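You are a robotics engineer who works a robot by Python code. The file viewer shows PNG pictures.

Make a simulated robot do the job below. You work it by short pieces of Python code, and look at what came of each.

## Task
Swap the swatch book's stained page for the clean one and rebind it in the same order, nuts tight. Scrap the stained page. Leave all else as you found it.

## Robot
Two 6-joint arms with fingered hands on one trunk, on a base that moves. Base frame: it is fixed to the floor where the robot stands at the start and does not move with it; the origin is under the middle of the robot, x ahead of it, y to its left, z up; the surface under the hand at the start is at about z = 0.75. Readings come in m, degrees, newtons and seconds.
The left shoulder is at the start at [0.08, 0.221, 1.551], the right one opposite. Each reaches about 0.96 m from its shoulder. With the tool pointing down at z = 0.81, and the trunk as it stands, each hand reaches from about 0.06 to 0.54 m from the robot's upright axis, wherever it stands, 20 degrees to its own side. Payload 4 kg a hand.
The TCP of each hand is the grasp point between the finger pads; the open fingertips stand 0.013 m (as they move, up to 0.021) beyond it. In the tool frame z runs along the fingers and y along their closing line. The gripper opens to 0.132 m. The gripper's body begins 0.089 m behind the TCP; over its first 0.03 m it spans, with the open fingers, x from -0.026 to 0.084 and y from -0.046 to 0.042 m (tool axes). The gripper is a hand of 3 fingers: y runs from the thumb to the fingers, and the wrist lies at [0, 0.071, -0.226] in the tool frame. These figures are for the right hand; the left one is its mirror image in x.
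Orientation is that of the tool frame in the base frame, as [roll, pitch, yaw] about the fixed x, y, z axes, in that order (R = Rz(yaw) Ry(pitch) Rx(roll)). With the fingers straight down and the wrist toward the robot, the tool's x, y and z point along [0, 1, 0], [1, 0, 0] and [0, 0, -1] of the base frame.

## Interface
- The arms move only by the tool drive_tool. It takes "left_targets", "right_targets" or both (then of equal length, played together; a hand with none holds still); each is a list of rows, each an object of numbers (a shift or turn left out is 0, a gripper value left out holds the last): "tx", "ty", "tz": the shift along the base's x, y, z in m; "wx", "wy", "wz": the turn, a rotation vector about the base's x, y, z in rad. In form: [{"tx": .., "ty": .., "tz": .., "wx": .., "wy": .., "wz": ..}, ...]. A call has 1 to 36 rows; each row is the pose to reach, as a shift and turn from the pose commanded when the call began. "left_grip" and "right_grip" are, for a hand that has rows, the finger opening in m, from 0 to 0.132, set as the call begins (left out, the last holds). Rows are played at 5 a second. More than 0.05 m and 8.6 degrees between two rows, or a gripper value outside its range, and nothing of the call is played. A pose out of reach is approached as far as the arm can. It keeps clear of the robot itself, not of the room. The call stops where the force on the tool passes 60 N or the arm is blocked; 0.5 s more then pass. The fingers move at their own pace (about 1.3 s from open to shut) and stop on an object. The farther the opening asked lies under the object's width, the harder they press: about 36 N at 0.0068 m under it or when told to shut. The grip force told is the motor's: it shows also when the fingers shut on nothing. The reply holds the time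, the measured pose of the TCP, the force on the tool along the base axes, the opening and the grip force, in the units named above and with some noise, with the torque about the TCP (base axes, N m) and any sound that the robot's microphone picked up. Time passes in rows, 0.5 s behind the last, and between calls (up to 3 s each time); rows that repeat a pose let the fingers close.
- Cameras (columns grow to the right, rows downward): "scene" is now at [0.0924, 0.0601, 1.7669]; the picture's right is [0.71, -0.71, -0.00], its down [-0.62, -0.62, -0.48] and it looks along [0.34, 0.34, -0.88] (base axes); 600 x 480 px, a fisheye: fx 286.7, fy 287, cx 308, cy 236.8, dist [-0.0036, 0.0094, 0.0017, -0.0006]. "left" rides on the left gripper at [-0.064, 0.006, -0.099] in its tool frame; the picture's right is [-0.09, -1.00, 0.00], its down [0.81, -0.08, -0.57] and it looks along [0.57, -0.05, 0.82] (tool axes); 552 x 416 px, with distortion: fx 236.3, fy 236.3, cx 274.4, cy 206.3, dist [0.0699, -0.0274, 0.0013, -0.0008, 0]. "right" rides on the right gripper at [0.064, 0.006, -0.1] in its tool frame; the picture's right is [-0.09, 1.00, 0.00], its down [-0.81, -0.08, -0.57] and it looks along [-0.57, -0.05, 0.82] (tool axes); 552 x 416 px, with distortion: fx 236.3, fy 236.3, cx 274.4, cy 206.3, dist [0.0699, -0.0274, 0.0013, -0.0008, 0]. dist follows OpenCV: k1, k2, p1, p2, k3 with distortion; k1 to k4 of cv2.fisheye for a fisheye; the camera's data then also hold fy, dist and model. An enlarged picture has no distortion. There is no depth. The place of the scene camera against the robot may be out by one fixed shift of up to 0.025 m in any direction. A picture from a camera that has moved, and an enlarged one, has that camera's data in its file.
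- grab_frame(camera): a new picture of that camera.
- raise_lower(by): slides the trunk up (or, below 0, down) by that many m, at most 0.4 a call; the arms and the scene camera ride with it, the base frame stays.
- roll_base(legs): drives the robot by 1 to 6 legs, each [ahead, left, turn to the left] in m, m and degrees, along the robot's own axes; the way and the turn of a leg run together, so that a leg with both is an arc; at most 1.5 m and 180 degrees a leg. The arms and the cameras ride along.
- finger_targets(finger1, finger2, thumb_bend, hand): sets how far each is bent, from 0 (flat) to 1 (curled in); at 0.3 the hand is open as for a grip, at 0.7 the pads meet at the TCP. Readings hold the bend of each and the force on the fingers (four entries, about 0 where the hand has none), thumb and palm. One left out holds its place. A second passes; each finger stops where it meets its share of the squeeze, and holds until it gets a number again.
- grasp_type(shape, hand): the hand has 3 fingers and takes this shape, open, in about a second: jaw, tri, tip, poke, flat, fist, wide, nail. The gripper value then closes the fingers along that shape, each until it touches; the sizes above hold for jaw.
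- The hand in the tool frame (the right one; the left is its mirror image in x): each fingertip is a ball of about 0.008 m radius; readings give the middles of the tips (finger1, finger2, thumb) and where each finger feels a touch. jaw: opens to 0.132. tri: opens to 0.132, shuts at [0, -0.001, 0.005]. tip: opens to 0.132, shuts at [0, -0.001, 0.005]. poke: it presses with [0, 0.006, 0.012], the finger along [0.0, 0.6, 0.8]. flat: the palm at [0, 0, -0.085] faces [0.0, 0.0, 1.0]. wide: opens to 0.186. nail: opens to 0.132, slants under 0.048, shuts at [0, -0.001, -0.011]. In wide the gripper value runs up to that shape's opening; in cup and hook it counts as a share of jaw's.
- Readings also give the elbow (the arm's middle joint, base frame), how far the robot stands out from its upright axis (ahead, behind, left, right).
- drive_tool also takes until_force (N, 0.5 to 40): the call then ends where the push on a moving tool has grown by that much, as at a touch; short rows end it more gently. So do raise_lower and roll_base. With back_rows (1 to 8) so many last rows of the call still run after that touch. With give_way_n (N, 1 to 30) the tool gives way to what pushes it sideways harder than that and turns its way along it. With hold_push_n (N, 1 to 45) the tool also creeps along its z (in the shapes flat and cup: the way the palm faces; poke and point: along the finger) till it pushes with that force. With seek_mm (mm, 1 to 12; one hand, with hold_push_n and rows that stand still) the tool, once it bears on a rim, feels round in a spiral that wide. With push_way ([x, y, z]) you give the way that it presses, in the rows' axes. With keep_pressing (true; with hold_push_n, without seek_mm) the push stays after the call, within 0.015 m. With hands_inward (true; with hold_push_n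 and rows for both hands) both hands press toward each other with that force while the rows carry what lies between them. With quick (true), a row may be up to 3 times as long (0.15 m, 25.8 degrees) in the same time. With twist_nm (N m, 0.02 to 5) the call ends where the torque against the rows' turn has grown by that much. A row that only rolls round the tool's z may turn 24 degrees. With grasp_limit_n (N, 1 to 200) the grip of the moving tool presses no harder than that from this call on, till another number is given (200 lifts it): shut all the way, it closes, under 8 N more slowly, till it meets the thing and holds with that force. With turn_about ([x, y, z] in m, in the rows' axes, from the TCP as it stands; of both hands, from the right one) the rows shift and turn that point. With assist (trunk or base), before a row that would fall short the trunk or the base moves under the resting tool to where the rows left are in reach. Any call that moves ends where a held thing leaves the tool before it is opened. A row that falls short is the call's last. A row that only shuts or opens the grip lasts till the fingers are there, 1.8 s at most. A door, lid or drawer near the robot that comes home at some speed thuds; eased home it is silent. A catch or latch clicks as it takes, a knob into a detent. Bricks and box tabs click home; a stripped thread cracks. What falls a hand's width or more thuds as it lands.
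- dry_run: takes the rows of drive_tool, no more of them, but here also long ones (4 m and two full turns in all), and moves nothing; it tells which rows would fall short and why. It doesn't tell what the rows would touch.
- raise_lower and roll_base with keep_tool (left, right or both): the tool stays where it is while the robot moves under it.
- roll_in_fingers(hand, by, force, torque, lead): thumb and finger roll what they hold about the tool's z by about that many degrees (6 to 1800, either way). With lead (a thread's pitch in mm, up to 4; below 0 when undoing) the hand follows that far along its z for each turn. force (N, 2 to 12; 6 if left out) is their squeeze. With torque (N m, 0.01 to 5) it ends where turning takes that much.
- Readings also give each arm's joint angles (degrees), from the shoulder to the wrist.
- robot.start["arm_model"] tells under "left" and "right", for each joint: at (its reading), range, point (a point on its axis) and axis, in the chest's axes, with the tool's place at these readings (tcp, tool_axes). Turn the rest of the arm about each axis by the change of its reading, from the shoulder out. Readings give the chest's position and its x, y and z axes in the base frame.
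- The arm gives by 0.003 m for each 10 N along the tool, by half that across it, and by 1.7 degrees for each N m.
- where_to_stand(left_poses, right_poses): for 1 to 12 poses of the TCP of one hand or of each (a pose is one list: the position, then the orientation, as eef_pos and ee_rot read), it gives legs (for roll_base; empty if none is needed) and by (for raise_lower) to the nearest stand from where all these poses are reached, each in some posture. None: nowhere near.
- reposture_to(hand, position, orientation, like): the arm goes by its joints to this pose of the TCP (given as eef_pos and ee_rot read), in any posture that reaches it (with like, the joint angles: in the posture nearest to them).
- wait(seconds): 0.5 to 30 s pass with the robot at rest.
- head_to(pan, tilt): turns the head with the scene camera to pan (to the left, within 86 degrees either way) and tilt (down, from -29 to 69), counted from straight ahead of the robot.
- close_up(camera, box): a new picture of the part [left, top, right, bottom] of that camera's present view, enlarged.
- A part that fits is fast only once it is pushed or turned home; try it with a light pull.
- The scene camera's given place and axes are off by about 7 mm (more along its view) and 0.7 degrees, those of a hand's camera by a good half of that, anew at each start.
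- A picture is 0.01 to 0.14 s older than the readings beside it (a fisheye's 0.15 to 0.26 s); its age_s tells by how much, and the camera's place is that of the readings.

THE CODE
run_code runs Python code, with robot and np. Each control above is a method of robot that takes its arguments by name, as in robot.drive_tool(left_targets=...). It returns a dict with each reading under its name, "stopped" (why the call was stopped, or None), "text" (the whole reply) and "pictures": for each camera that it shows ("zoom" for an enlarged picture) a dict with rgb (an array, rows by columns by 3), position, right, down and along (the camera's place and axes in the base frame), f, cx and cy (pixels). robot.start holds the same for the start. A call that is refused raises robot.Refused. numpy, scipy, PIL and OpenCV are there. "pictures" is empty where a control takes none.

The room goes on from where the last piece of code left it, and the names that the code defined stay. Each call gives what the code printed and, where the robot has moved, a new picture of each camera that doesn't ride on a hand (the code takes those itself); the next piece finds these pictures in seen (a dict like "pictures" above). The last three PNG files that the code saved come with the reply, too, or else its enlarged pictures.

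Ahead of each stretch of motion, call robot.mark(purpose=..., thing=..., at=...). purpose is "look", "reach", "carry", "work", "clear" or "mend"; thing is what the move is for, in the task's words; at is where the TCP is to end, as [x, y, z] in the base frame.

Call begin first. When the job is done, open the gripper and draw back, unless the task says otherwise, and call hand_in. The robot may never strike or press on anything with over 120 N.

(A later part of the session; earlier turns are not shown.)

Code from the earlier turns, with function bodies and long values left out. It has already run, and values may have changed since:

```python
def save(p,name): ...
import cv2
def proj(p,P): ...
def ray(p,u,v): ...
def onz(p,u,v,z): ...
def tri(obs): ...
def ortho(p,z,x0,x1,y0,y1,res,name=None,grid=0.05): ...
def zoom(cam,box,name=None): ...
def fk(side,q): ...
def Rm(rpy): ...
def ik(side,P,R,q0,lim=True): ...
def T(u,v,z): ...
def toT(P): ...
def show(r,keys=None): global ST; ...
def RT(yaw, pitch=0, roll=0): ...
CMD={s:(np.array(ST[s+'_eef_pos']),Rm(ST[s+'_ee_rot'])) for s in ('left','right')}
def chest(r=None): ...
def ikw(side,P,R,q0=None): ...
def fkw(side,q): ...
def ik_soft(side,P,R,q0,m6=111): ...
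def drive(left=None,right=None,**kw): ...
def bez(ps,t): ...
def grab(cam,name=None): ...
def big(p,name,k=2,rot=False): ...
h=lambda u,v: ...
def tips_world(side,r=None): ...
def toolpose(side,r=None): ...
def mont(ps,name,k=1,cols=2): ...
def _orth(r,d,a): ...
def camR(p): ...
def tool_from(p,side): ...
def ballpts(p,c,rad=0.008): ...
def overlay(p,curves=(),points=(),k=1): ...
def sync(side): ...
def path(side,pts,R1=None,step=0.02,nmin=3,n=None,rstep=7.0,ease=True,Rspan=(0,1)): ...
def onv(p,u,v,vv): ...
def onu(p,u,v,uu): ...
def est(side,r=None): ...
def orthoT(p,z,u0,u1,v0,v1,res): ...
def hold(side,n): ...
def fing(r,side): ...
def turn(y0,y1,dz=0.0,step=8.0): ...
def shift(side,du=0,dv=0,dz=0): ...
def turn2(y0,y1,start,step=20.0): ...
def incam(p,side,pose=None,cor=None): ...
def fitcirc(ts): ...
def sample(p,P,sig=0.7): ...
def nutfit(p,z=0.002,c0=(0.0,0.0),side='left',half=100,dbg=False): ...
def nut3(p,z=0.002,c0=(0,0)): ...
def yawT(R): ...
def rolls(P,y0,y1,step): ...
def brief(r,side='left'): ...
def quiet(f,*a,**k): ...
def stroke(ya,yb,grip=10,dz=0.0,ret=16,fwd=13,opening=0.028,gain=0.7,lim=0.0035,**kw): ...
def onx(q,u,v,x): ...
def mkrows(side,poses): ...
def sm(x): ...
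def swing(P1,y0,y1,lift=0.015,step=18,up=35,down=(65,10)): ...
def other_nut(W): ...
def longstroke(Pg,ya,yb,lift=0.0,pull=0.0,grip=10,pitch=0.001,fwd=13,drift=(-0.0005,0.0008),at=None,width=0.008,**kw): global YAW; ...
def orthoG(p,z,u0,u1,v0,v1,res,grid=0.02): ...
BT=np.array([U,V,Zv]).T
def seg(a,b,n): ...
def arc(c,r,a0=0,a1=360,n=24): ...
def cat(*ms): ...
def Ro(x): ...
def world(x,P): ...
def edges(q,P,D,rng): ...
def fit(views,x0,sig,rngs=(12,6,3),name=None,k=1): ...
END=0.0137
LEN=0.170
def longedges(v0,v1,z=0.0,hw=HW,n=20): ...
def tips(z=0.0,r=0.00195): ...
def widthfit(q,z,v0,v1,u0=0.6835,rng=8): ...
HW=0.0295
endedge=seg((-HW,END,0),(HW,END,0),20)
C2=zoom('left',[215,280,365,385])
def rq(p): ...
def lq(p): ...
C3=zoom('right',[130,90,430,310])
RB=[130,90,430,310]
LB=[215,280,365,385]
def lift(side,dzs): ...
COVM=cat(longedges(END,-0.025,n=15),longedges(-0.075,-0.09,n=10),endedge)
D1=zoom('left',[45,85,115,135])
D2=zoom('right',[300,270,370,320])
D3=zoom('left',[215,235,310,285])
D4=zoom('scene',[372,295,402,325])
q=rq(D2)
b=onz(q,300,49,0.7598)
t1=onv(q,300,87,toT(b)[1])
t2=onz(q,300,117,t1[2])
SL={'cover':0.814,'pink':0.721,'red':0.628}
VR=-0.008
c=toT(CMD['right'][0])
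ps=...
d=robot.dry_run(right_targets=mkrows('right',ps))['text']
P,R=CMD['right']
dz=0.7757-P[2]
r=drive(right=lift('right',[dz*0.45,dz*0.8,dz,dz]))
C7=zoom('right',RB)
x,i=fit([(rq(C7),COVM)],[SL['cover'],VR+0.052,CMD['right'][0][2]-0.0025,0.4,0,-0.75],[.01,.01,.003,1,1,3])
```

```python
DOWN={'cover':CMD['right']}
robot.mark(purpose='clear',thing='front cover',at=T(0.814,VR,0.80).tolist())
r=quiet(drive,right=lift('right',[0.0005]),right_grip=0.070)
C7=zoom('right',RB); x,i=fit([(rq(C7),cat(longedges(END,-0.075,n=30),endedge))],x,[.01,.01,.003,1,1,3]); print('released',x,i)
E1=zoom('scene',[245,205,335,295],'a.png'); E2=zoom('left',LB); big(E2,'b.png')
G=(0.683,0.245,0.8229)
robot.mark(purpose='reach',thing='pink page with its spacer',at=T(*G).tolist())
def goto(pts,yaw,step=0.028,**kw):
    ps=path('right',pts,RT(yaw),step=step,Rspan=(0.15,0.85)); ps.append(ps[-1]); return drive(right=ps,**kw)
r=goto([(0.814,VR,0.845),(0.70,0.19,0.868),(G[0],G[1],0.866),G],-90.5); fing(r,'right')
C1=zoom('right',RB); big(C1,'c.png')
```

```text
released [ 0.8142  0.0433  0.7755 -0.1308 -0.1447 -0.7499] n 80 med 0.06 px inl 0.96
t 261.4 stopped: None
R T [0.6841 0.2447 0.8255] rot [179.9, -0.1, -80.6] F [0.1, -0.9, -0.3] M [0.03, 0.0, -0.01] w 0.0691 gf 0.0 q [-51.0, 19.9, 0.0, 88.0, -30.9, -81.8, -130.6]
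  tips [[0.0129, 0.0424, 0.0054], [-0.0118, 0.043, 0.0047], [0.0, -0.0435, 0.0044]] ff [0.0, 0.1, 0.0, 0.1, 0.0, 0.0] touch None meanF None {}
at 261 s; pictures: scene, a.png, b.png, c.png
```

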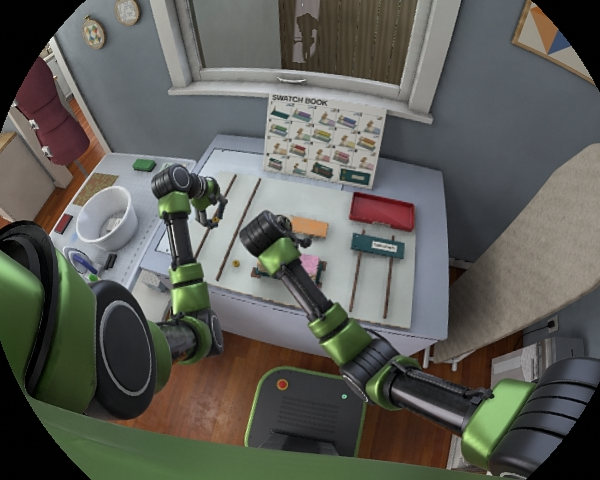

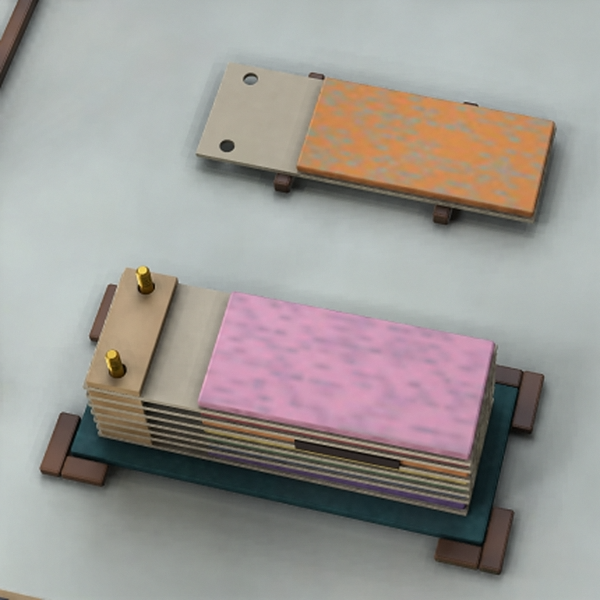

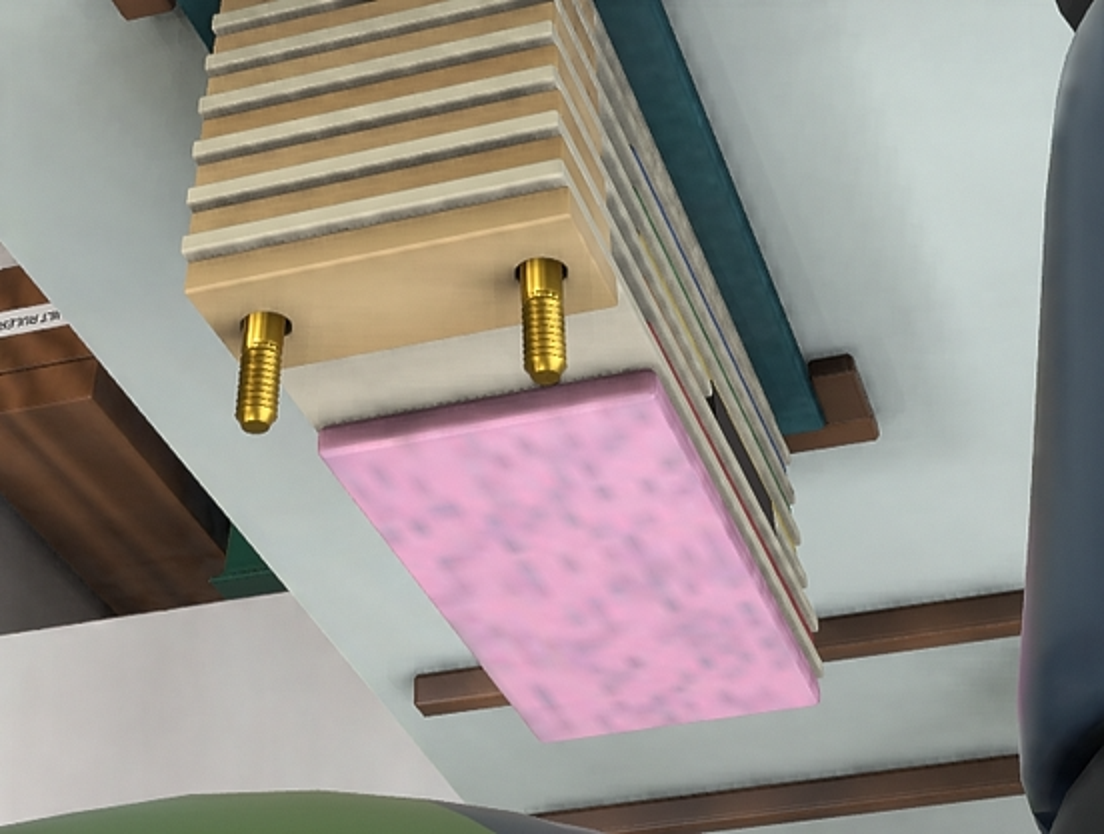

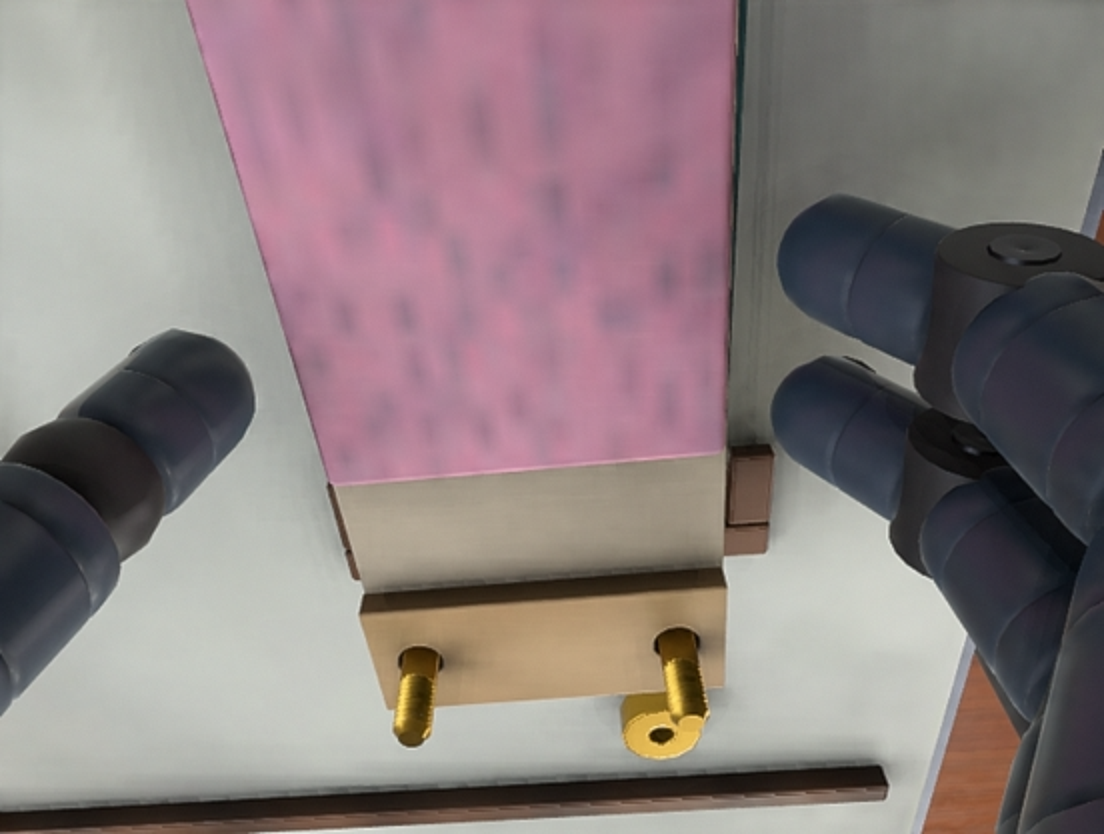

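```python
q=rq(C1); zf=0.8226
for nm,uv,z in (('fab L',(333,485),zf),('fab R',(724,452),zf),('fab L2',(189,0),zf),('fab R2',(734,0),zf),('tab L',(361,592),zf-0.0054),('tab R',(723,568),zf-0.0054),('sp L',(360,613),zf),('sp R',(727,587),zf),('sp L2',(386,708),zf),('sp R2',(724,686),zf),('hole far',(421,662),zf),('hole near',(677,643),zf),('hf l',(398,662),zf),('hf r',(444,662),zf)):
    print(nm,toT(onz(q,*h(*uv),z)))
print(toT(tool_from(C1,'right')[0]))
q=lq(E2)
for nm,uv in (('sp NL',(186,292)),('sp FL',(574,217)),('sp FR',(617,305)),('fab NL',(320,457)),('fab FL',(659,394)),('fab NR',(541,741)),('fab FR',(815,703)),('hn',(266,325)),('hf',(542,270))):
    print(nm,toT(onz(q,*h(*uv),0.8208)))
```

```text
fab L [0.7091 0.2588 0.8226]
fab R [0.6544 0.2586 0.8226]
fab L2 [0.7094 0.1965 0.8226]
fab R2 [0.6546 0.202  0.8226]
tab L [0.7116 0.285  0.8172]
tab R [0.653  0.2856 0.8172]
sp L [0.7107 0.2843 0.8226]
sp R [0.6533 0.2845 0.8226]
sp L2 [0.7112 0.3076 0.8226]
sp R2 [0.6533 0.3077 0.8226]
hole far [0.7031 0.2966 0.8226]
hole near [0.6611 0.2963 0.8226]
hf l [0.7069 0.2962 0.8226]
hf r [0.6994 0.297  0.8226]
[0.684  0.2449 0.8239]
sp NL [0.6538 0.3093 0.8208]
sp FL [0.7112 0.3082 0.8208]
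sp FR [0.7107 0.2855 0.8208]
fab NL [0.6546 0.2599 0.8208]
fab FL [0.7098 0.2602 0.8208]
fab NR [0.6545 0.1456 0.8208]
fab FR [0.7079 0.1448 0.8208]
hn [0.6612 0.2976 0.8208]
hf [0.7032 0.2976 0.8208]
at 261 s; pictures: none, as the robot has not moved
```

```python
HS=0.021; FW=0.0276; FZ=0.0054; FV=-0.0383; SW=0.0289; SV=0.0118; HR=0.0037
def pagem(open_=False,tab=True):
    ms=[seg((-FW,FV,FZ),(FW,FV,FZ),16),longedges(-0.075,-0.095,FZ,FW,12)]
    if open_: ms.append(longedges(-0.04,-0.075,FZ,FW,14))
    if tab: ms.append(longedges(-0.014,-0.026,0,HW,10))
    return cat(*ms)
spm=cat(longedges(-SV,SV,0,SW,10),seg((-SW,-SV,0),(SW,-SV,0),14),seg((-SW,SV,0),(-0.012+0.0,SV,0),6))
def intool(x):
    P,R=CMD['right']; return R.T@(BT@x[:3]-P)
x,i=fit([(incam(C3,'right',(T(0.683,0.245,0.8308),RT(-90.2))),COVM)],[0.683,0.297,0.8275,0,0,-0.25],[.01,.01,.003,.5,.5,3]); print('cover in its grip',x,i,'top at tool z',0.8308-x[2])
x,i=fit([(rq(C1),pagem(True))],[0.682,0.297,0.816,0,0,-0.25],[.01,.01,.003,.3,.3,3],name='a.png',k=2); print(x,i,intool(x)*1e3)
xs,i=fit([(rq(C1),spm)],x+[0,0,FZ,0,0,0],[.01,.01,.0002,.1,.1,3],name='b.png',k=2); print(xs,i)
```

```text
cover in its grip [ 0.683   0.296   0.8276 -0.1456  0.1312 -0.2603] n 70 med 0.03 px inl 0.99 top at tool z 0.0031517070470020725
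[ 0.6828  0.2972  0.8175  0.0149 -0.2833 -0.6114] n 88 med 0.28 px inl 0.94 [-52.1981   0.6757   5.4432]
[ 0.6822  0.2961  0.8227  0.0151 -0.2727 -0.2176] n 40 med 0.23 px inl 1.00
at 261 s; pictures: a.png, b.png
```

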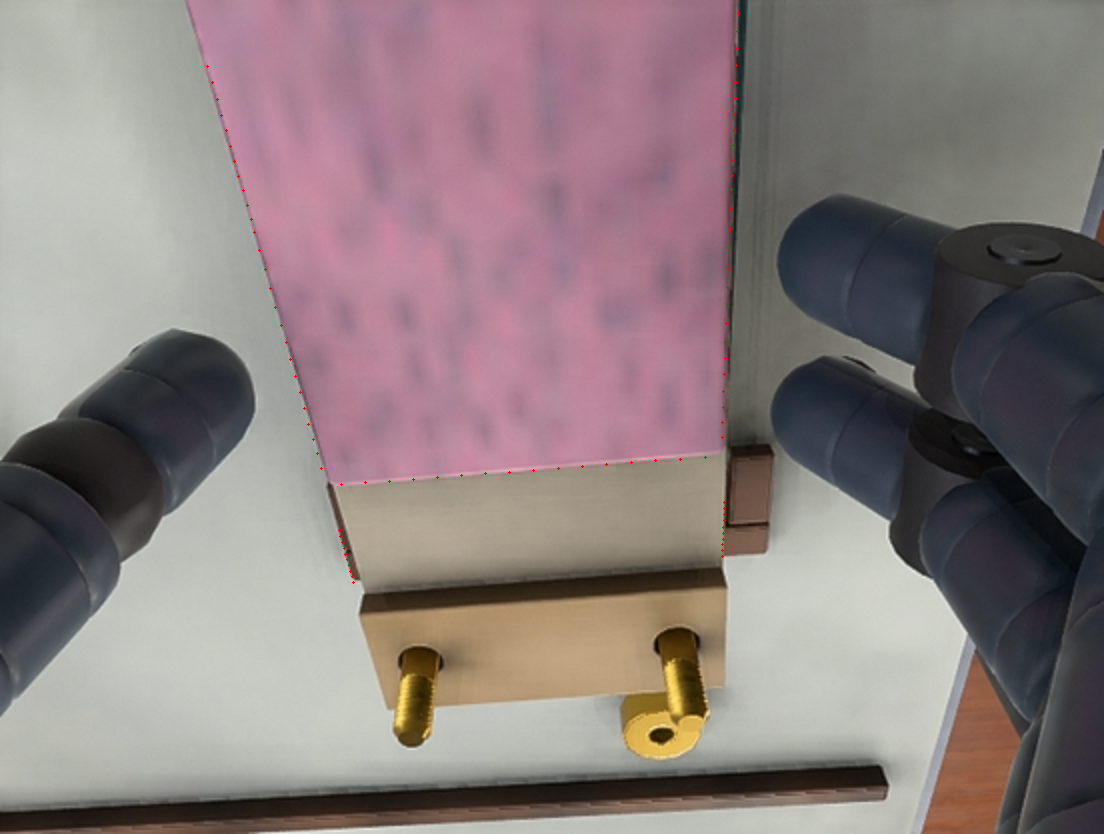

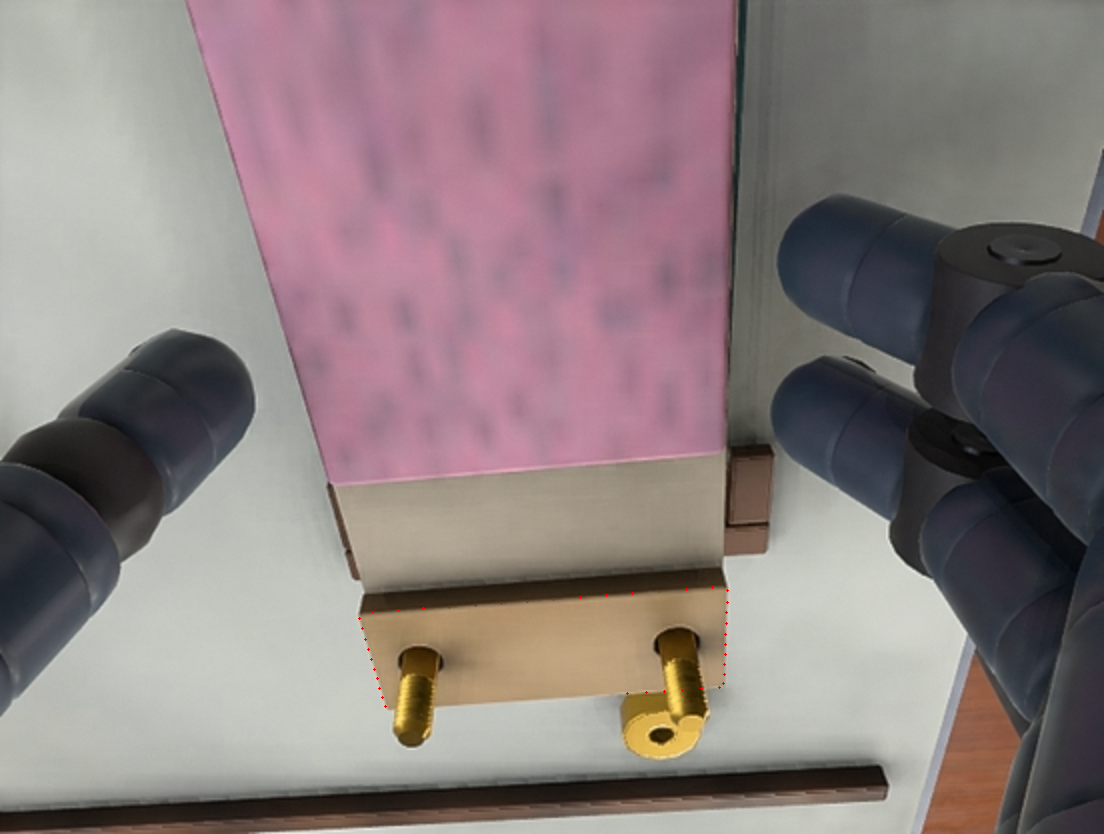

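```python
C2b=zoom('left',LB)
def match(a,b,box,search=60):
    A=cv2.cvtColor(a['rgb'],cv2.COLOR_RGB2GRAY); B=cv2.cvtColor(b['rgb'],cv2.COLOR_RGB2GRAY); x0,y0,x1,y1=box
    X0,Y0=max(0,x0-search),max(0,y0-search); m=cv2.matchTemplate(B[Y0:y1+search,X0:x1+search],A[y0:y1,x0:x1],cv2.TM_CCOEFF_NORMED); _,sc,_,(x,y)=cv2.minMaxLoc(m)
    sub=lambda l,c,r_:0.5*(l-r_)/(l-2*c+r_)
    dx=sub(*m[y,x-1:x+2]) if 0<x<m.shape[1]-1 else 0; dy=sub(*m[y-1:y+2,x]) if 0<y<m.shape[0]-1 else 0
    return np.array([X0+x+dx-x0,Y0+y+dy-y0]),sc
for box,vv in (((48,290,80,328),0.2467+0.022),((398,262,450,315),0.2467+0.005)):
    d,sc=match(C2,C2b,box); c=np.array([box[0]+box[2],box[1]+box[3]])/2; q=lq(C2)
    print(d,sc,toT(onv(q,*(c+d),vv-0.0019))-toT(onv(q,*c,vv)))
mont([C2,C2b],'a.png')
```

```text
[  4.074  -24.9881] 0.8986856937408447 [-0.0008 -0.0019 -0.0078]
[ -1.297  -25.1496] 0.9555908441543579 [ 0.0006 -0.0019 -0.0074]
at 261 s; pictures: a.png
```

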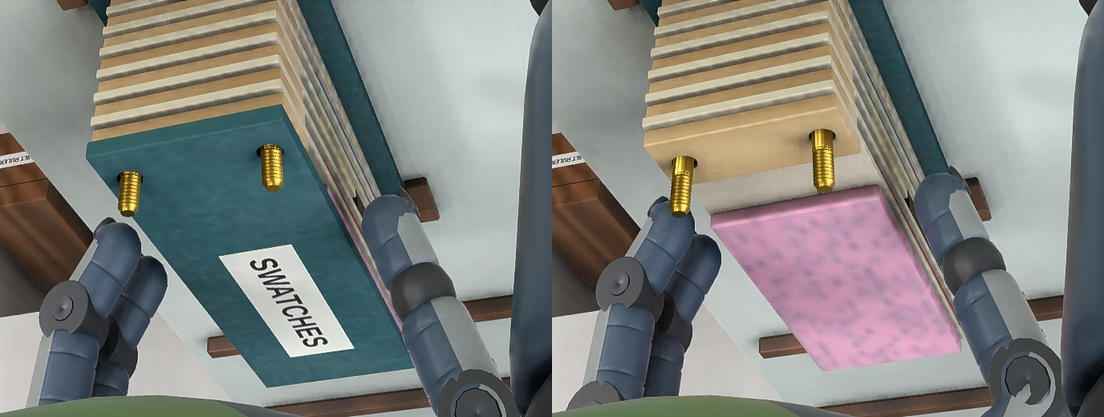

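```python
P,R=CMD['right']; P=P+[0,0,-0.0005]
r=drive(right=[(P,R)]*4,right_grip=0.050,grasp_limit_n=5); fing(r,'right')
ok=abs(r['right_grip_width']-0.055)<0.003 and brief(r,'right')<2.5
if ok:
    robot.mark(purpose='carry',thing='pink page with its spacer',at=T(SL['pink'],VR,0.776).tolist())
    r=drive(right=lift('right',[0.0015,0.004,0.008,0.013,0.019,0.025,0.029])); fing(r,'right')
C5=zoom('right',RB); C6=zoom('left',LB); big(C6,'b.png'); big(C5,'a.png')
zt=CMD['right'][0][2]
x,i=fit([(rq(C5),pagem())],[0.6828,0.2972,zt-0.005,0,0,-0.5],[.01,.01,.003,1,1,3]); print(x,i,intool(x)*1e3)
xs,i=fit([(rq(C5),spm)],x+[0,0,FZ,0,0,0],[.01,.01,.0002,.1,.1,3]); print(xs,i)
```

```text
t 263.2 stopped: None
R T [0.6859 0.2442 0.8236] rot [180.0, -0.1, -80.6] F [-0.1, 0.5, 1.1] M [0.01, -0.01, 0.04] w 0.0526 gf 5.3 q [-50.9, 19.8, 0.0, 87.9, -30.9, -81.7, -130.6]
  tips [[0.0121, 0.0341, 0.0048], [-0.0114, 0.0335, 0.0049], [-0.0004, -0.0341, 0.0034]] ff [1.5, 2.3, 0.1, 0.0, 3.4, 0.0] touch [[0.0111, 0.029, 0.0046], [-0.0116, 0.0289, 0.0046], [-0.0005, -0.0292, 0.0052]] meanF [-0.15, -0.08, 0.75] {}
t 265.2 stopped: None
R T [0.684  0.2453 0.8504] rot [179.9, -0.1, -80.6] F [0.1, 0.7, -0.5] M [0.02, 0.0, -0.03] w 0.0488 gf 0.5 q [-51.0, 20.8, 0.0, 91.1, -30.6, -85.3, -132.7]
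  tips [[0.0114, 0.0324, 0.0052], [-0.0125, 0.0316, 0.0054], [-0.0004, -0.0325, 0.0043]] ff [0.2, 0.4, 0.0, 0.0, 0.7, 0.1] touch [None, [-0.0123, 0.0278, 0.007], [-0.0005, -0.0286, 0.0051]] meanF None {}
[ 0.6821  0.3013  0.8416  1.8878 -0.8405  0.4597] n 60 med 0.41 px inl 0.70 [-56.2593   1.3707   9.8184]
[ 0.6806  0.3064  0.847   1.8892 -0.8373  0.437 ] n 31 med 0.25 px inl 0.74
at 265 s; pictures: scene, b.png, a.png
```

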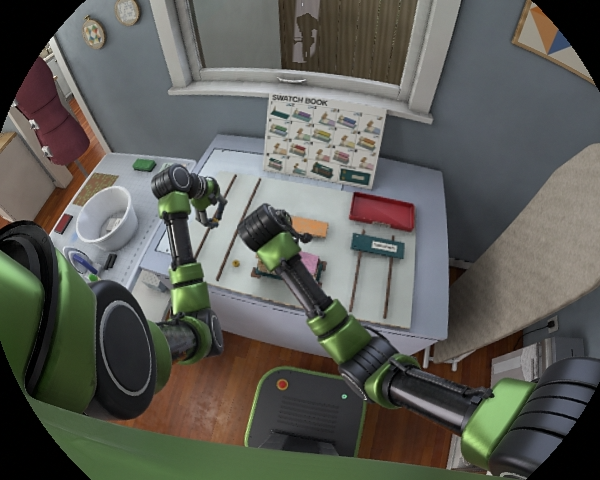

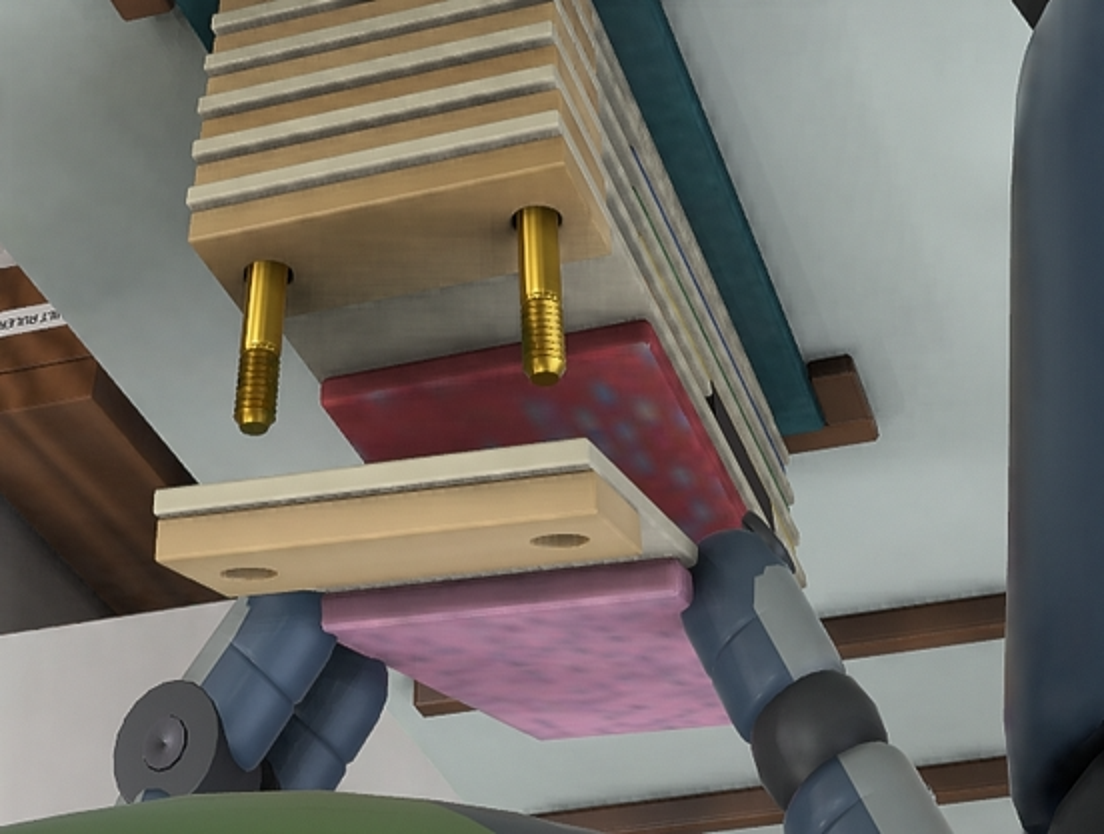

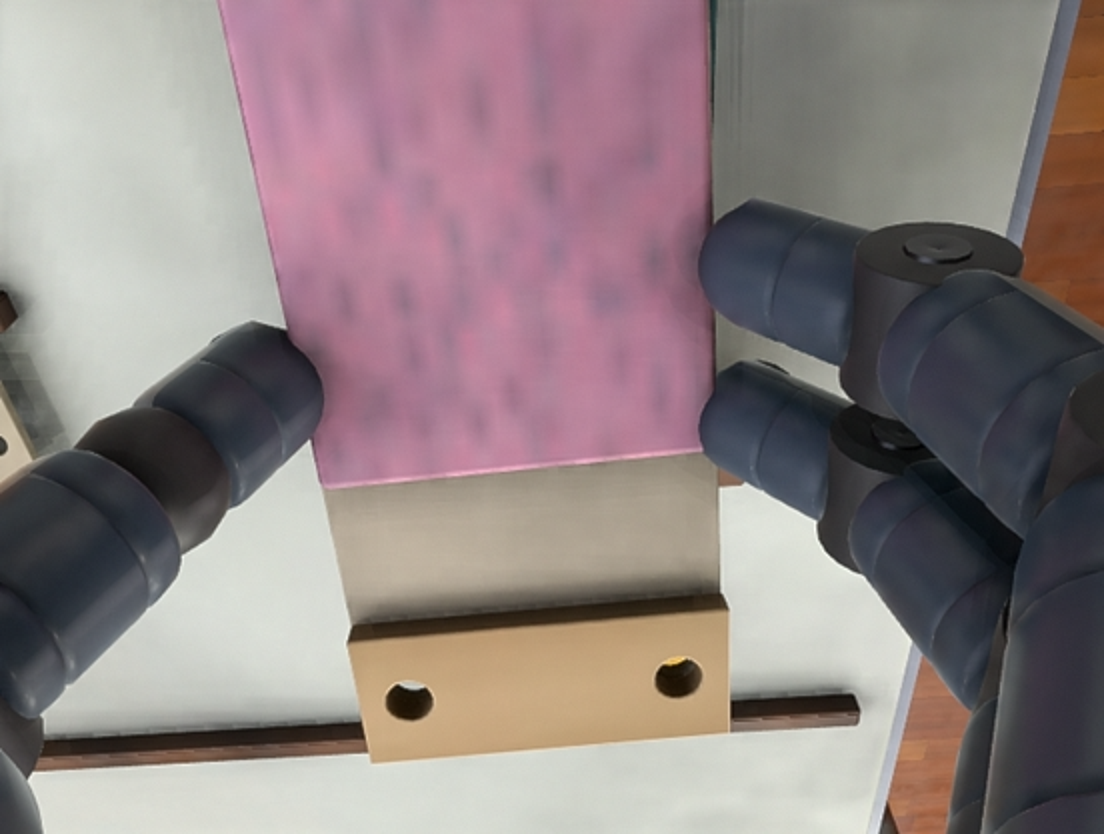

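```python
def pagefull():
    return cat(seg((-FW,FV,FZ),(FW,FV,FZ),16),longedges(-0.072,-0.10,FZ,FW,12),longedges(-0.016,-0.032,0,HW,10))
def spacerm(z=FZ): return cat(longedges(-SV,SV,z,SW,10),seg((-SW,-SV,z),(SW,-SV,z),14),seg((-SW,SV,z),(SW,SV,z),14),arc((-HS,0,z),HR,n=12),arc((HS,0,z),HR,n=12))
best=[]
for pit in (9,12,15):
    x0=[0.6828,0.296,zt-0.006+0.045*np.sin(np.radians(pit)),pit,0,-0.5]
    x,i=fit([(rq(C5),cat(pagefull(),spacerm()))],x0,[.01,.01,.005,3,2,3],rngs=(16,10,5,3),name='a.png',k=2); print(x,i)
P,R=CMD['right']
for vv in (-0.0395,-0.0515,-0.0635):
    print([ (R.T@(world(x,np.array([[s*HW,vv,0]]))[0]-P)*1e3).round(1) for s in (-1,1)])
q=lq(C6); big(overlay(q,[proj(q,world(x,np.array([[-HW,END,0],[HW,END,0],[HW,END-LEN,0],[-HW,END-LEN,0],[-HW,END,0]]))),proj(q,world(x,arc((-HS,0,FZ),HR)[0])),proj(q,world(x,arc((HS,0,FZ),HR)[0]))]),'b.png')
zoom('scene',[245,215,345,300],'c.png')
```

```text
[ 0.6831  0.2973  0.8534 11.4194 -1.7213 -0.3178] n 129 med 0.31 px inl 0.81
[ 0.6831  0.2973  0.8534 11.432  -1.7136 -0.3095] n 129 med 0.32 px inl 0.81
[ 0.6831  0.2973  0.8534 11.4472 -1.7272 -0.3158] n 129 med 0.33 px inl 0.81
[array([-13.5,  29.4,   6.8]), array([-13.7, -29.5,   5. ])]
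[array([-1.8, 29.3,  9.1]), array([ -2. , -29.6,   7.4])]
[array([10. , 29.2, 11.5]), array([  9.8, -29.8,   9.7])]
at 266 s; pictures: a.png, b.png, c.png
```

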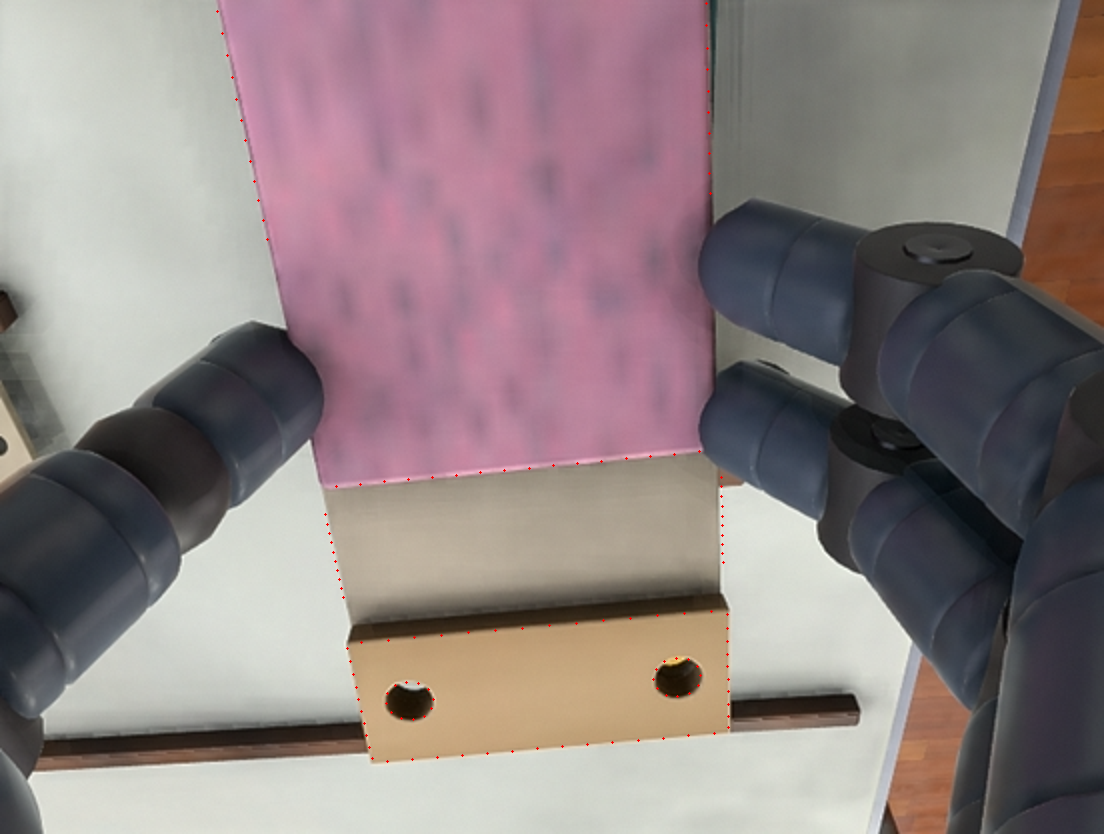

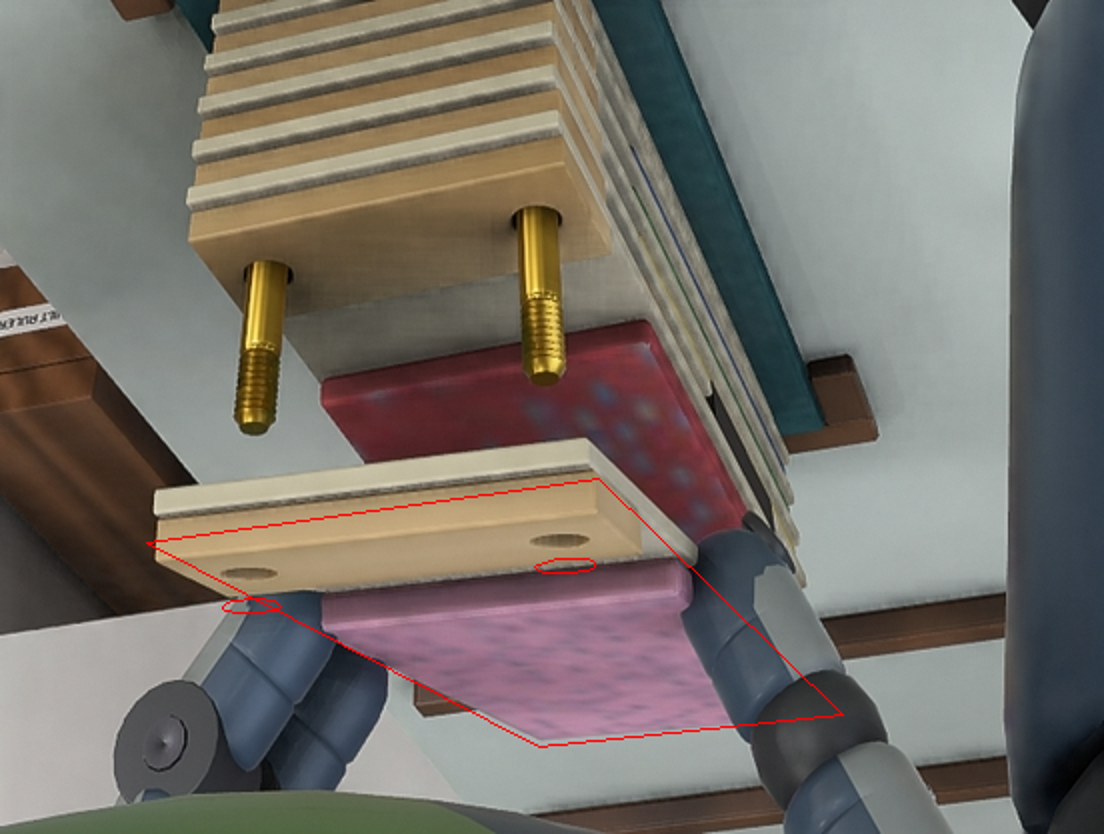

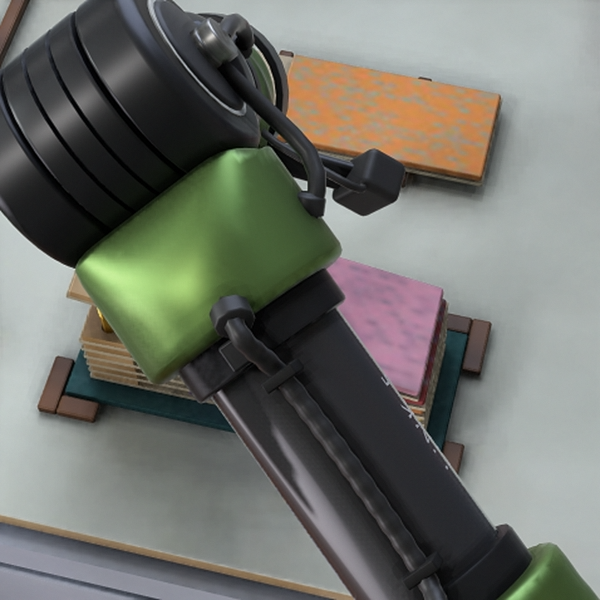

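```python
LZ=[230,287,326,365]
F1=zoom('left',LZ); qF=lq(F1); print(F1['f'])
def postm(q,x,z0=-0.013,z1=-0.020,r=0.003):
    """posts: origin midway between the tips' tops; silhouettes of the smooth shanks and the tips' discs"""
    ms=[]
    for s in (-1,1):
        c=np.array([s*HS,0,0]); d=Ro(x).T@(BT.T@q['position']-x[:3])-c; n=np.array([-d[1],d[0],0]); n/=np.linalg.norm(n)
        for sg in (-1,1): ms.append(seg(c+sg*r*n+[0,0,z0],c+sg*r*n+[0,0,z1],8))
        a=np.degrees(np.arctan2(-d[1],-d[0])); ms.append(arc(c,0.00185,a-60,a+60,10))
    return cat(*ms)
xp=np.array([0.6826,0.299,0.8362,0,0,-0.9])
for it in range(2): xp,i=fit([(qF,postm(qF,xp))],xp,[.005,.005,.003,.05,.05,2],rngs=(6,4,2.5),name='a.png',k=2); print(xp,i)
spl=cat(longedges(-SV,SV,0,SW,12),seg((-SW,SV,0),(SW,SV,0),20),seg((-SW,-SV,0),(SW,-SV,0),20),arc((-HS,0,0),HR,n=16),arc((HS,0,0),HR,n=16))
xs,i=fit([(qF,spl)],[0.6825,0.2978,0.8129,0,0,-0.5],[.005,.005,.003,.1,.1,2],rngs=(8,5,3),name='b.png',k=2); print('spacer on posts',xs,i)
xh,i=fit([(qF,spl)],[0.6825,0.2962,0.8552,11.4,-1,-0.4],[.005,.005,.003,1,1,2],rngs=(10,5,3),name='c.png',k=2); print('held spacer',xh,i)
```

```text
1321.2
[ 0.6835  0.3024  0.8377 -0.0004  0.0077  2.5318] n 52 med 0.40 px inl 0.87
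[ 0.6838  0.303   0.8381 -0.001   0.0102  2.6311] n 52 med 0.38 px inl 0.81
spacer on posts [ 0.6842  0.3011  0.8156  0.0733  0.0381 -0.4543] n 89 med 0.36 px inl 0.57
held spacer [ 0.6821  0.2956  0.8548 12.2864 -2.5944 -1.4925] n 96 med 0.26 px inl 0.74
at 266 s; pictures: a.png, b.png, c.png
```

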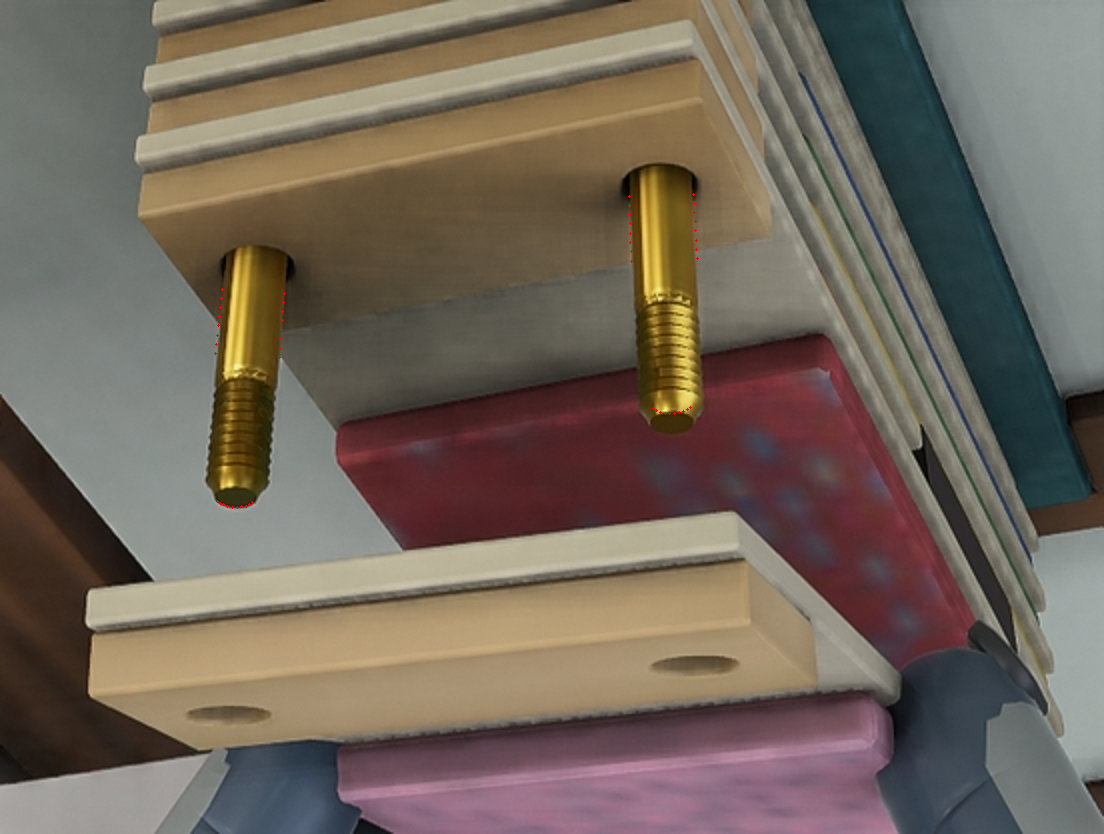

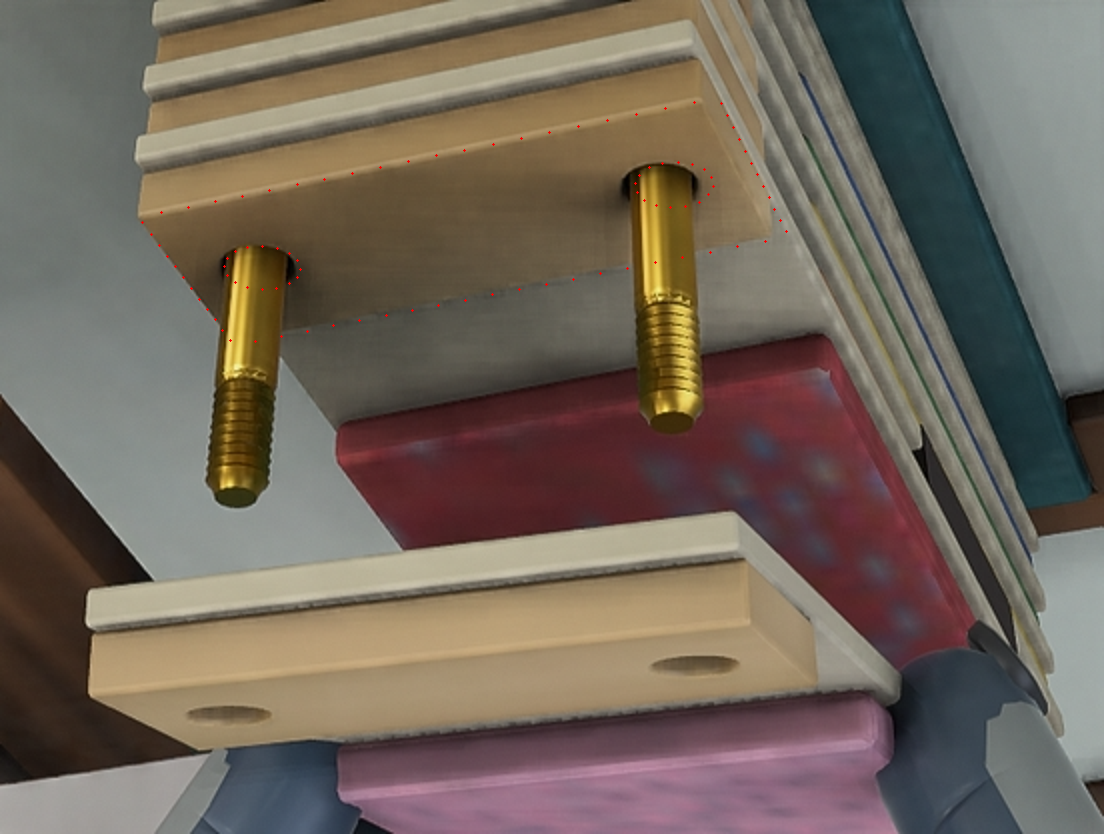

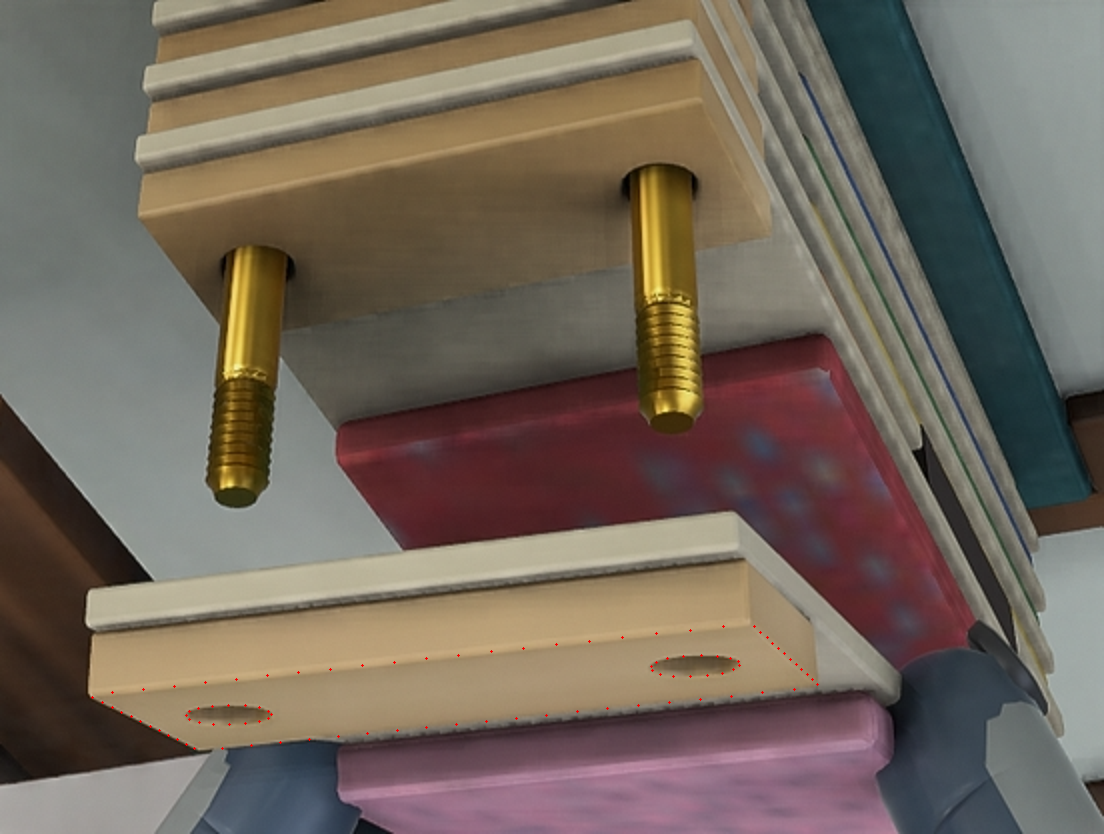

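```python
robot.mark(purpose='mend',thing='pink page with its spacer',at=T(0.683,0.2462,0.8225).tolist())
P,R=CMD['right']
r=drive(right=[(P+T(0.0002,0.0012,-0.002),R)]+[(P+T(0.0002,0.0012,-d),R) for d in (0.004,0.006,0.008,0.010,0.012,0.014)]); fing(r,'right')
big(zoom('left',LZ),'a.png'); big(zoom('right',RB),'b.png')
```

```text
t 267.5 stopped: None
R T [0.6836 0.2469 0.8402] rot [180.0, 0.0, -80.6] F [-0.1, 0.4, 3.3] M [0.01, 0.03, 0.01] w 0.0492 gf 1.0 q [-51.1, 20.6, 0.0, 89.5, -30.7, -83.8, -131.7]
  tips [[0.0114, 0.0324, 0.0052], [-0.0124, 0.0324, 0.0046], [0.0005, -0.0337, 0.0036]] ff [1.1, 1.0, 0.1, 0.1, 2.0, 0.0] touch [[0.0102, 0.028, 0.0083], [-0.012, 0.0296, 0.0038], [-0.0003, -0.0306, 0.0064]] meanF None {}
at 267 s; pictures: scene, a.png, b.png
```

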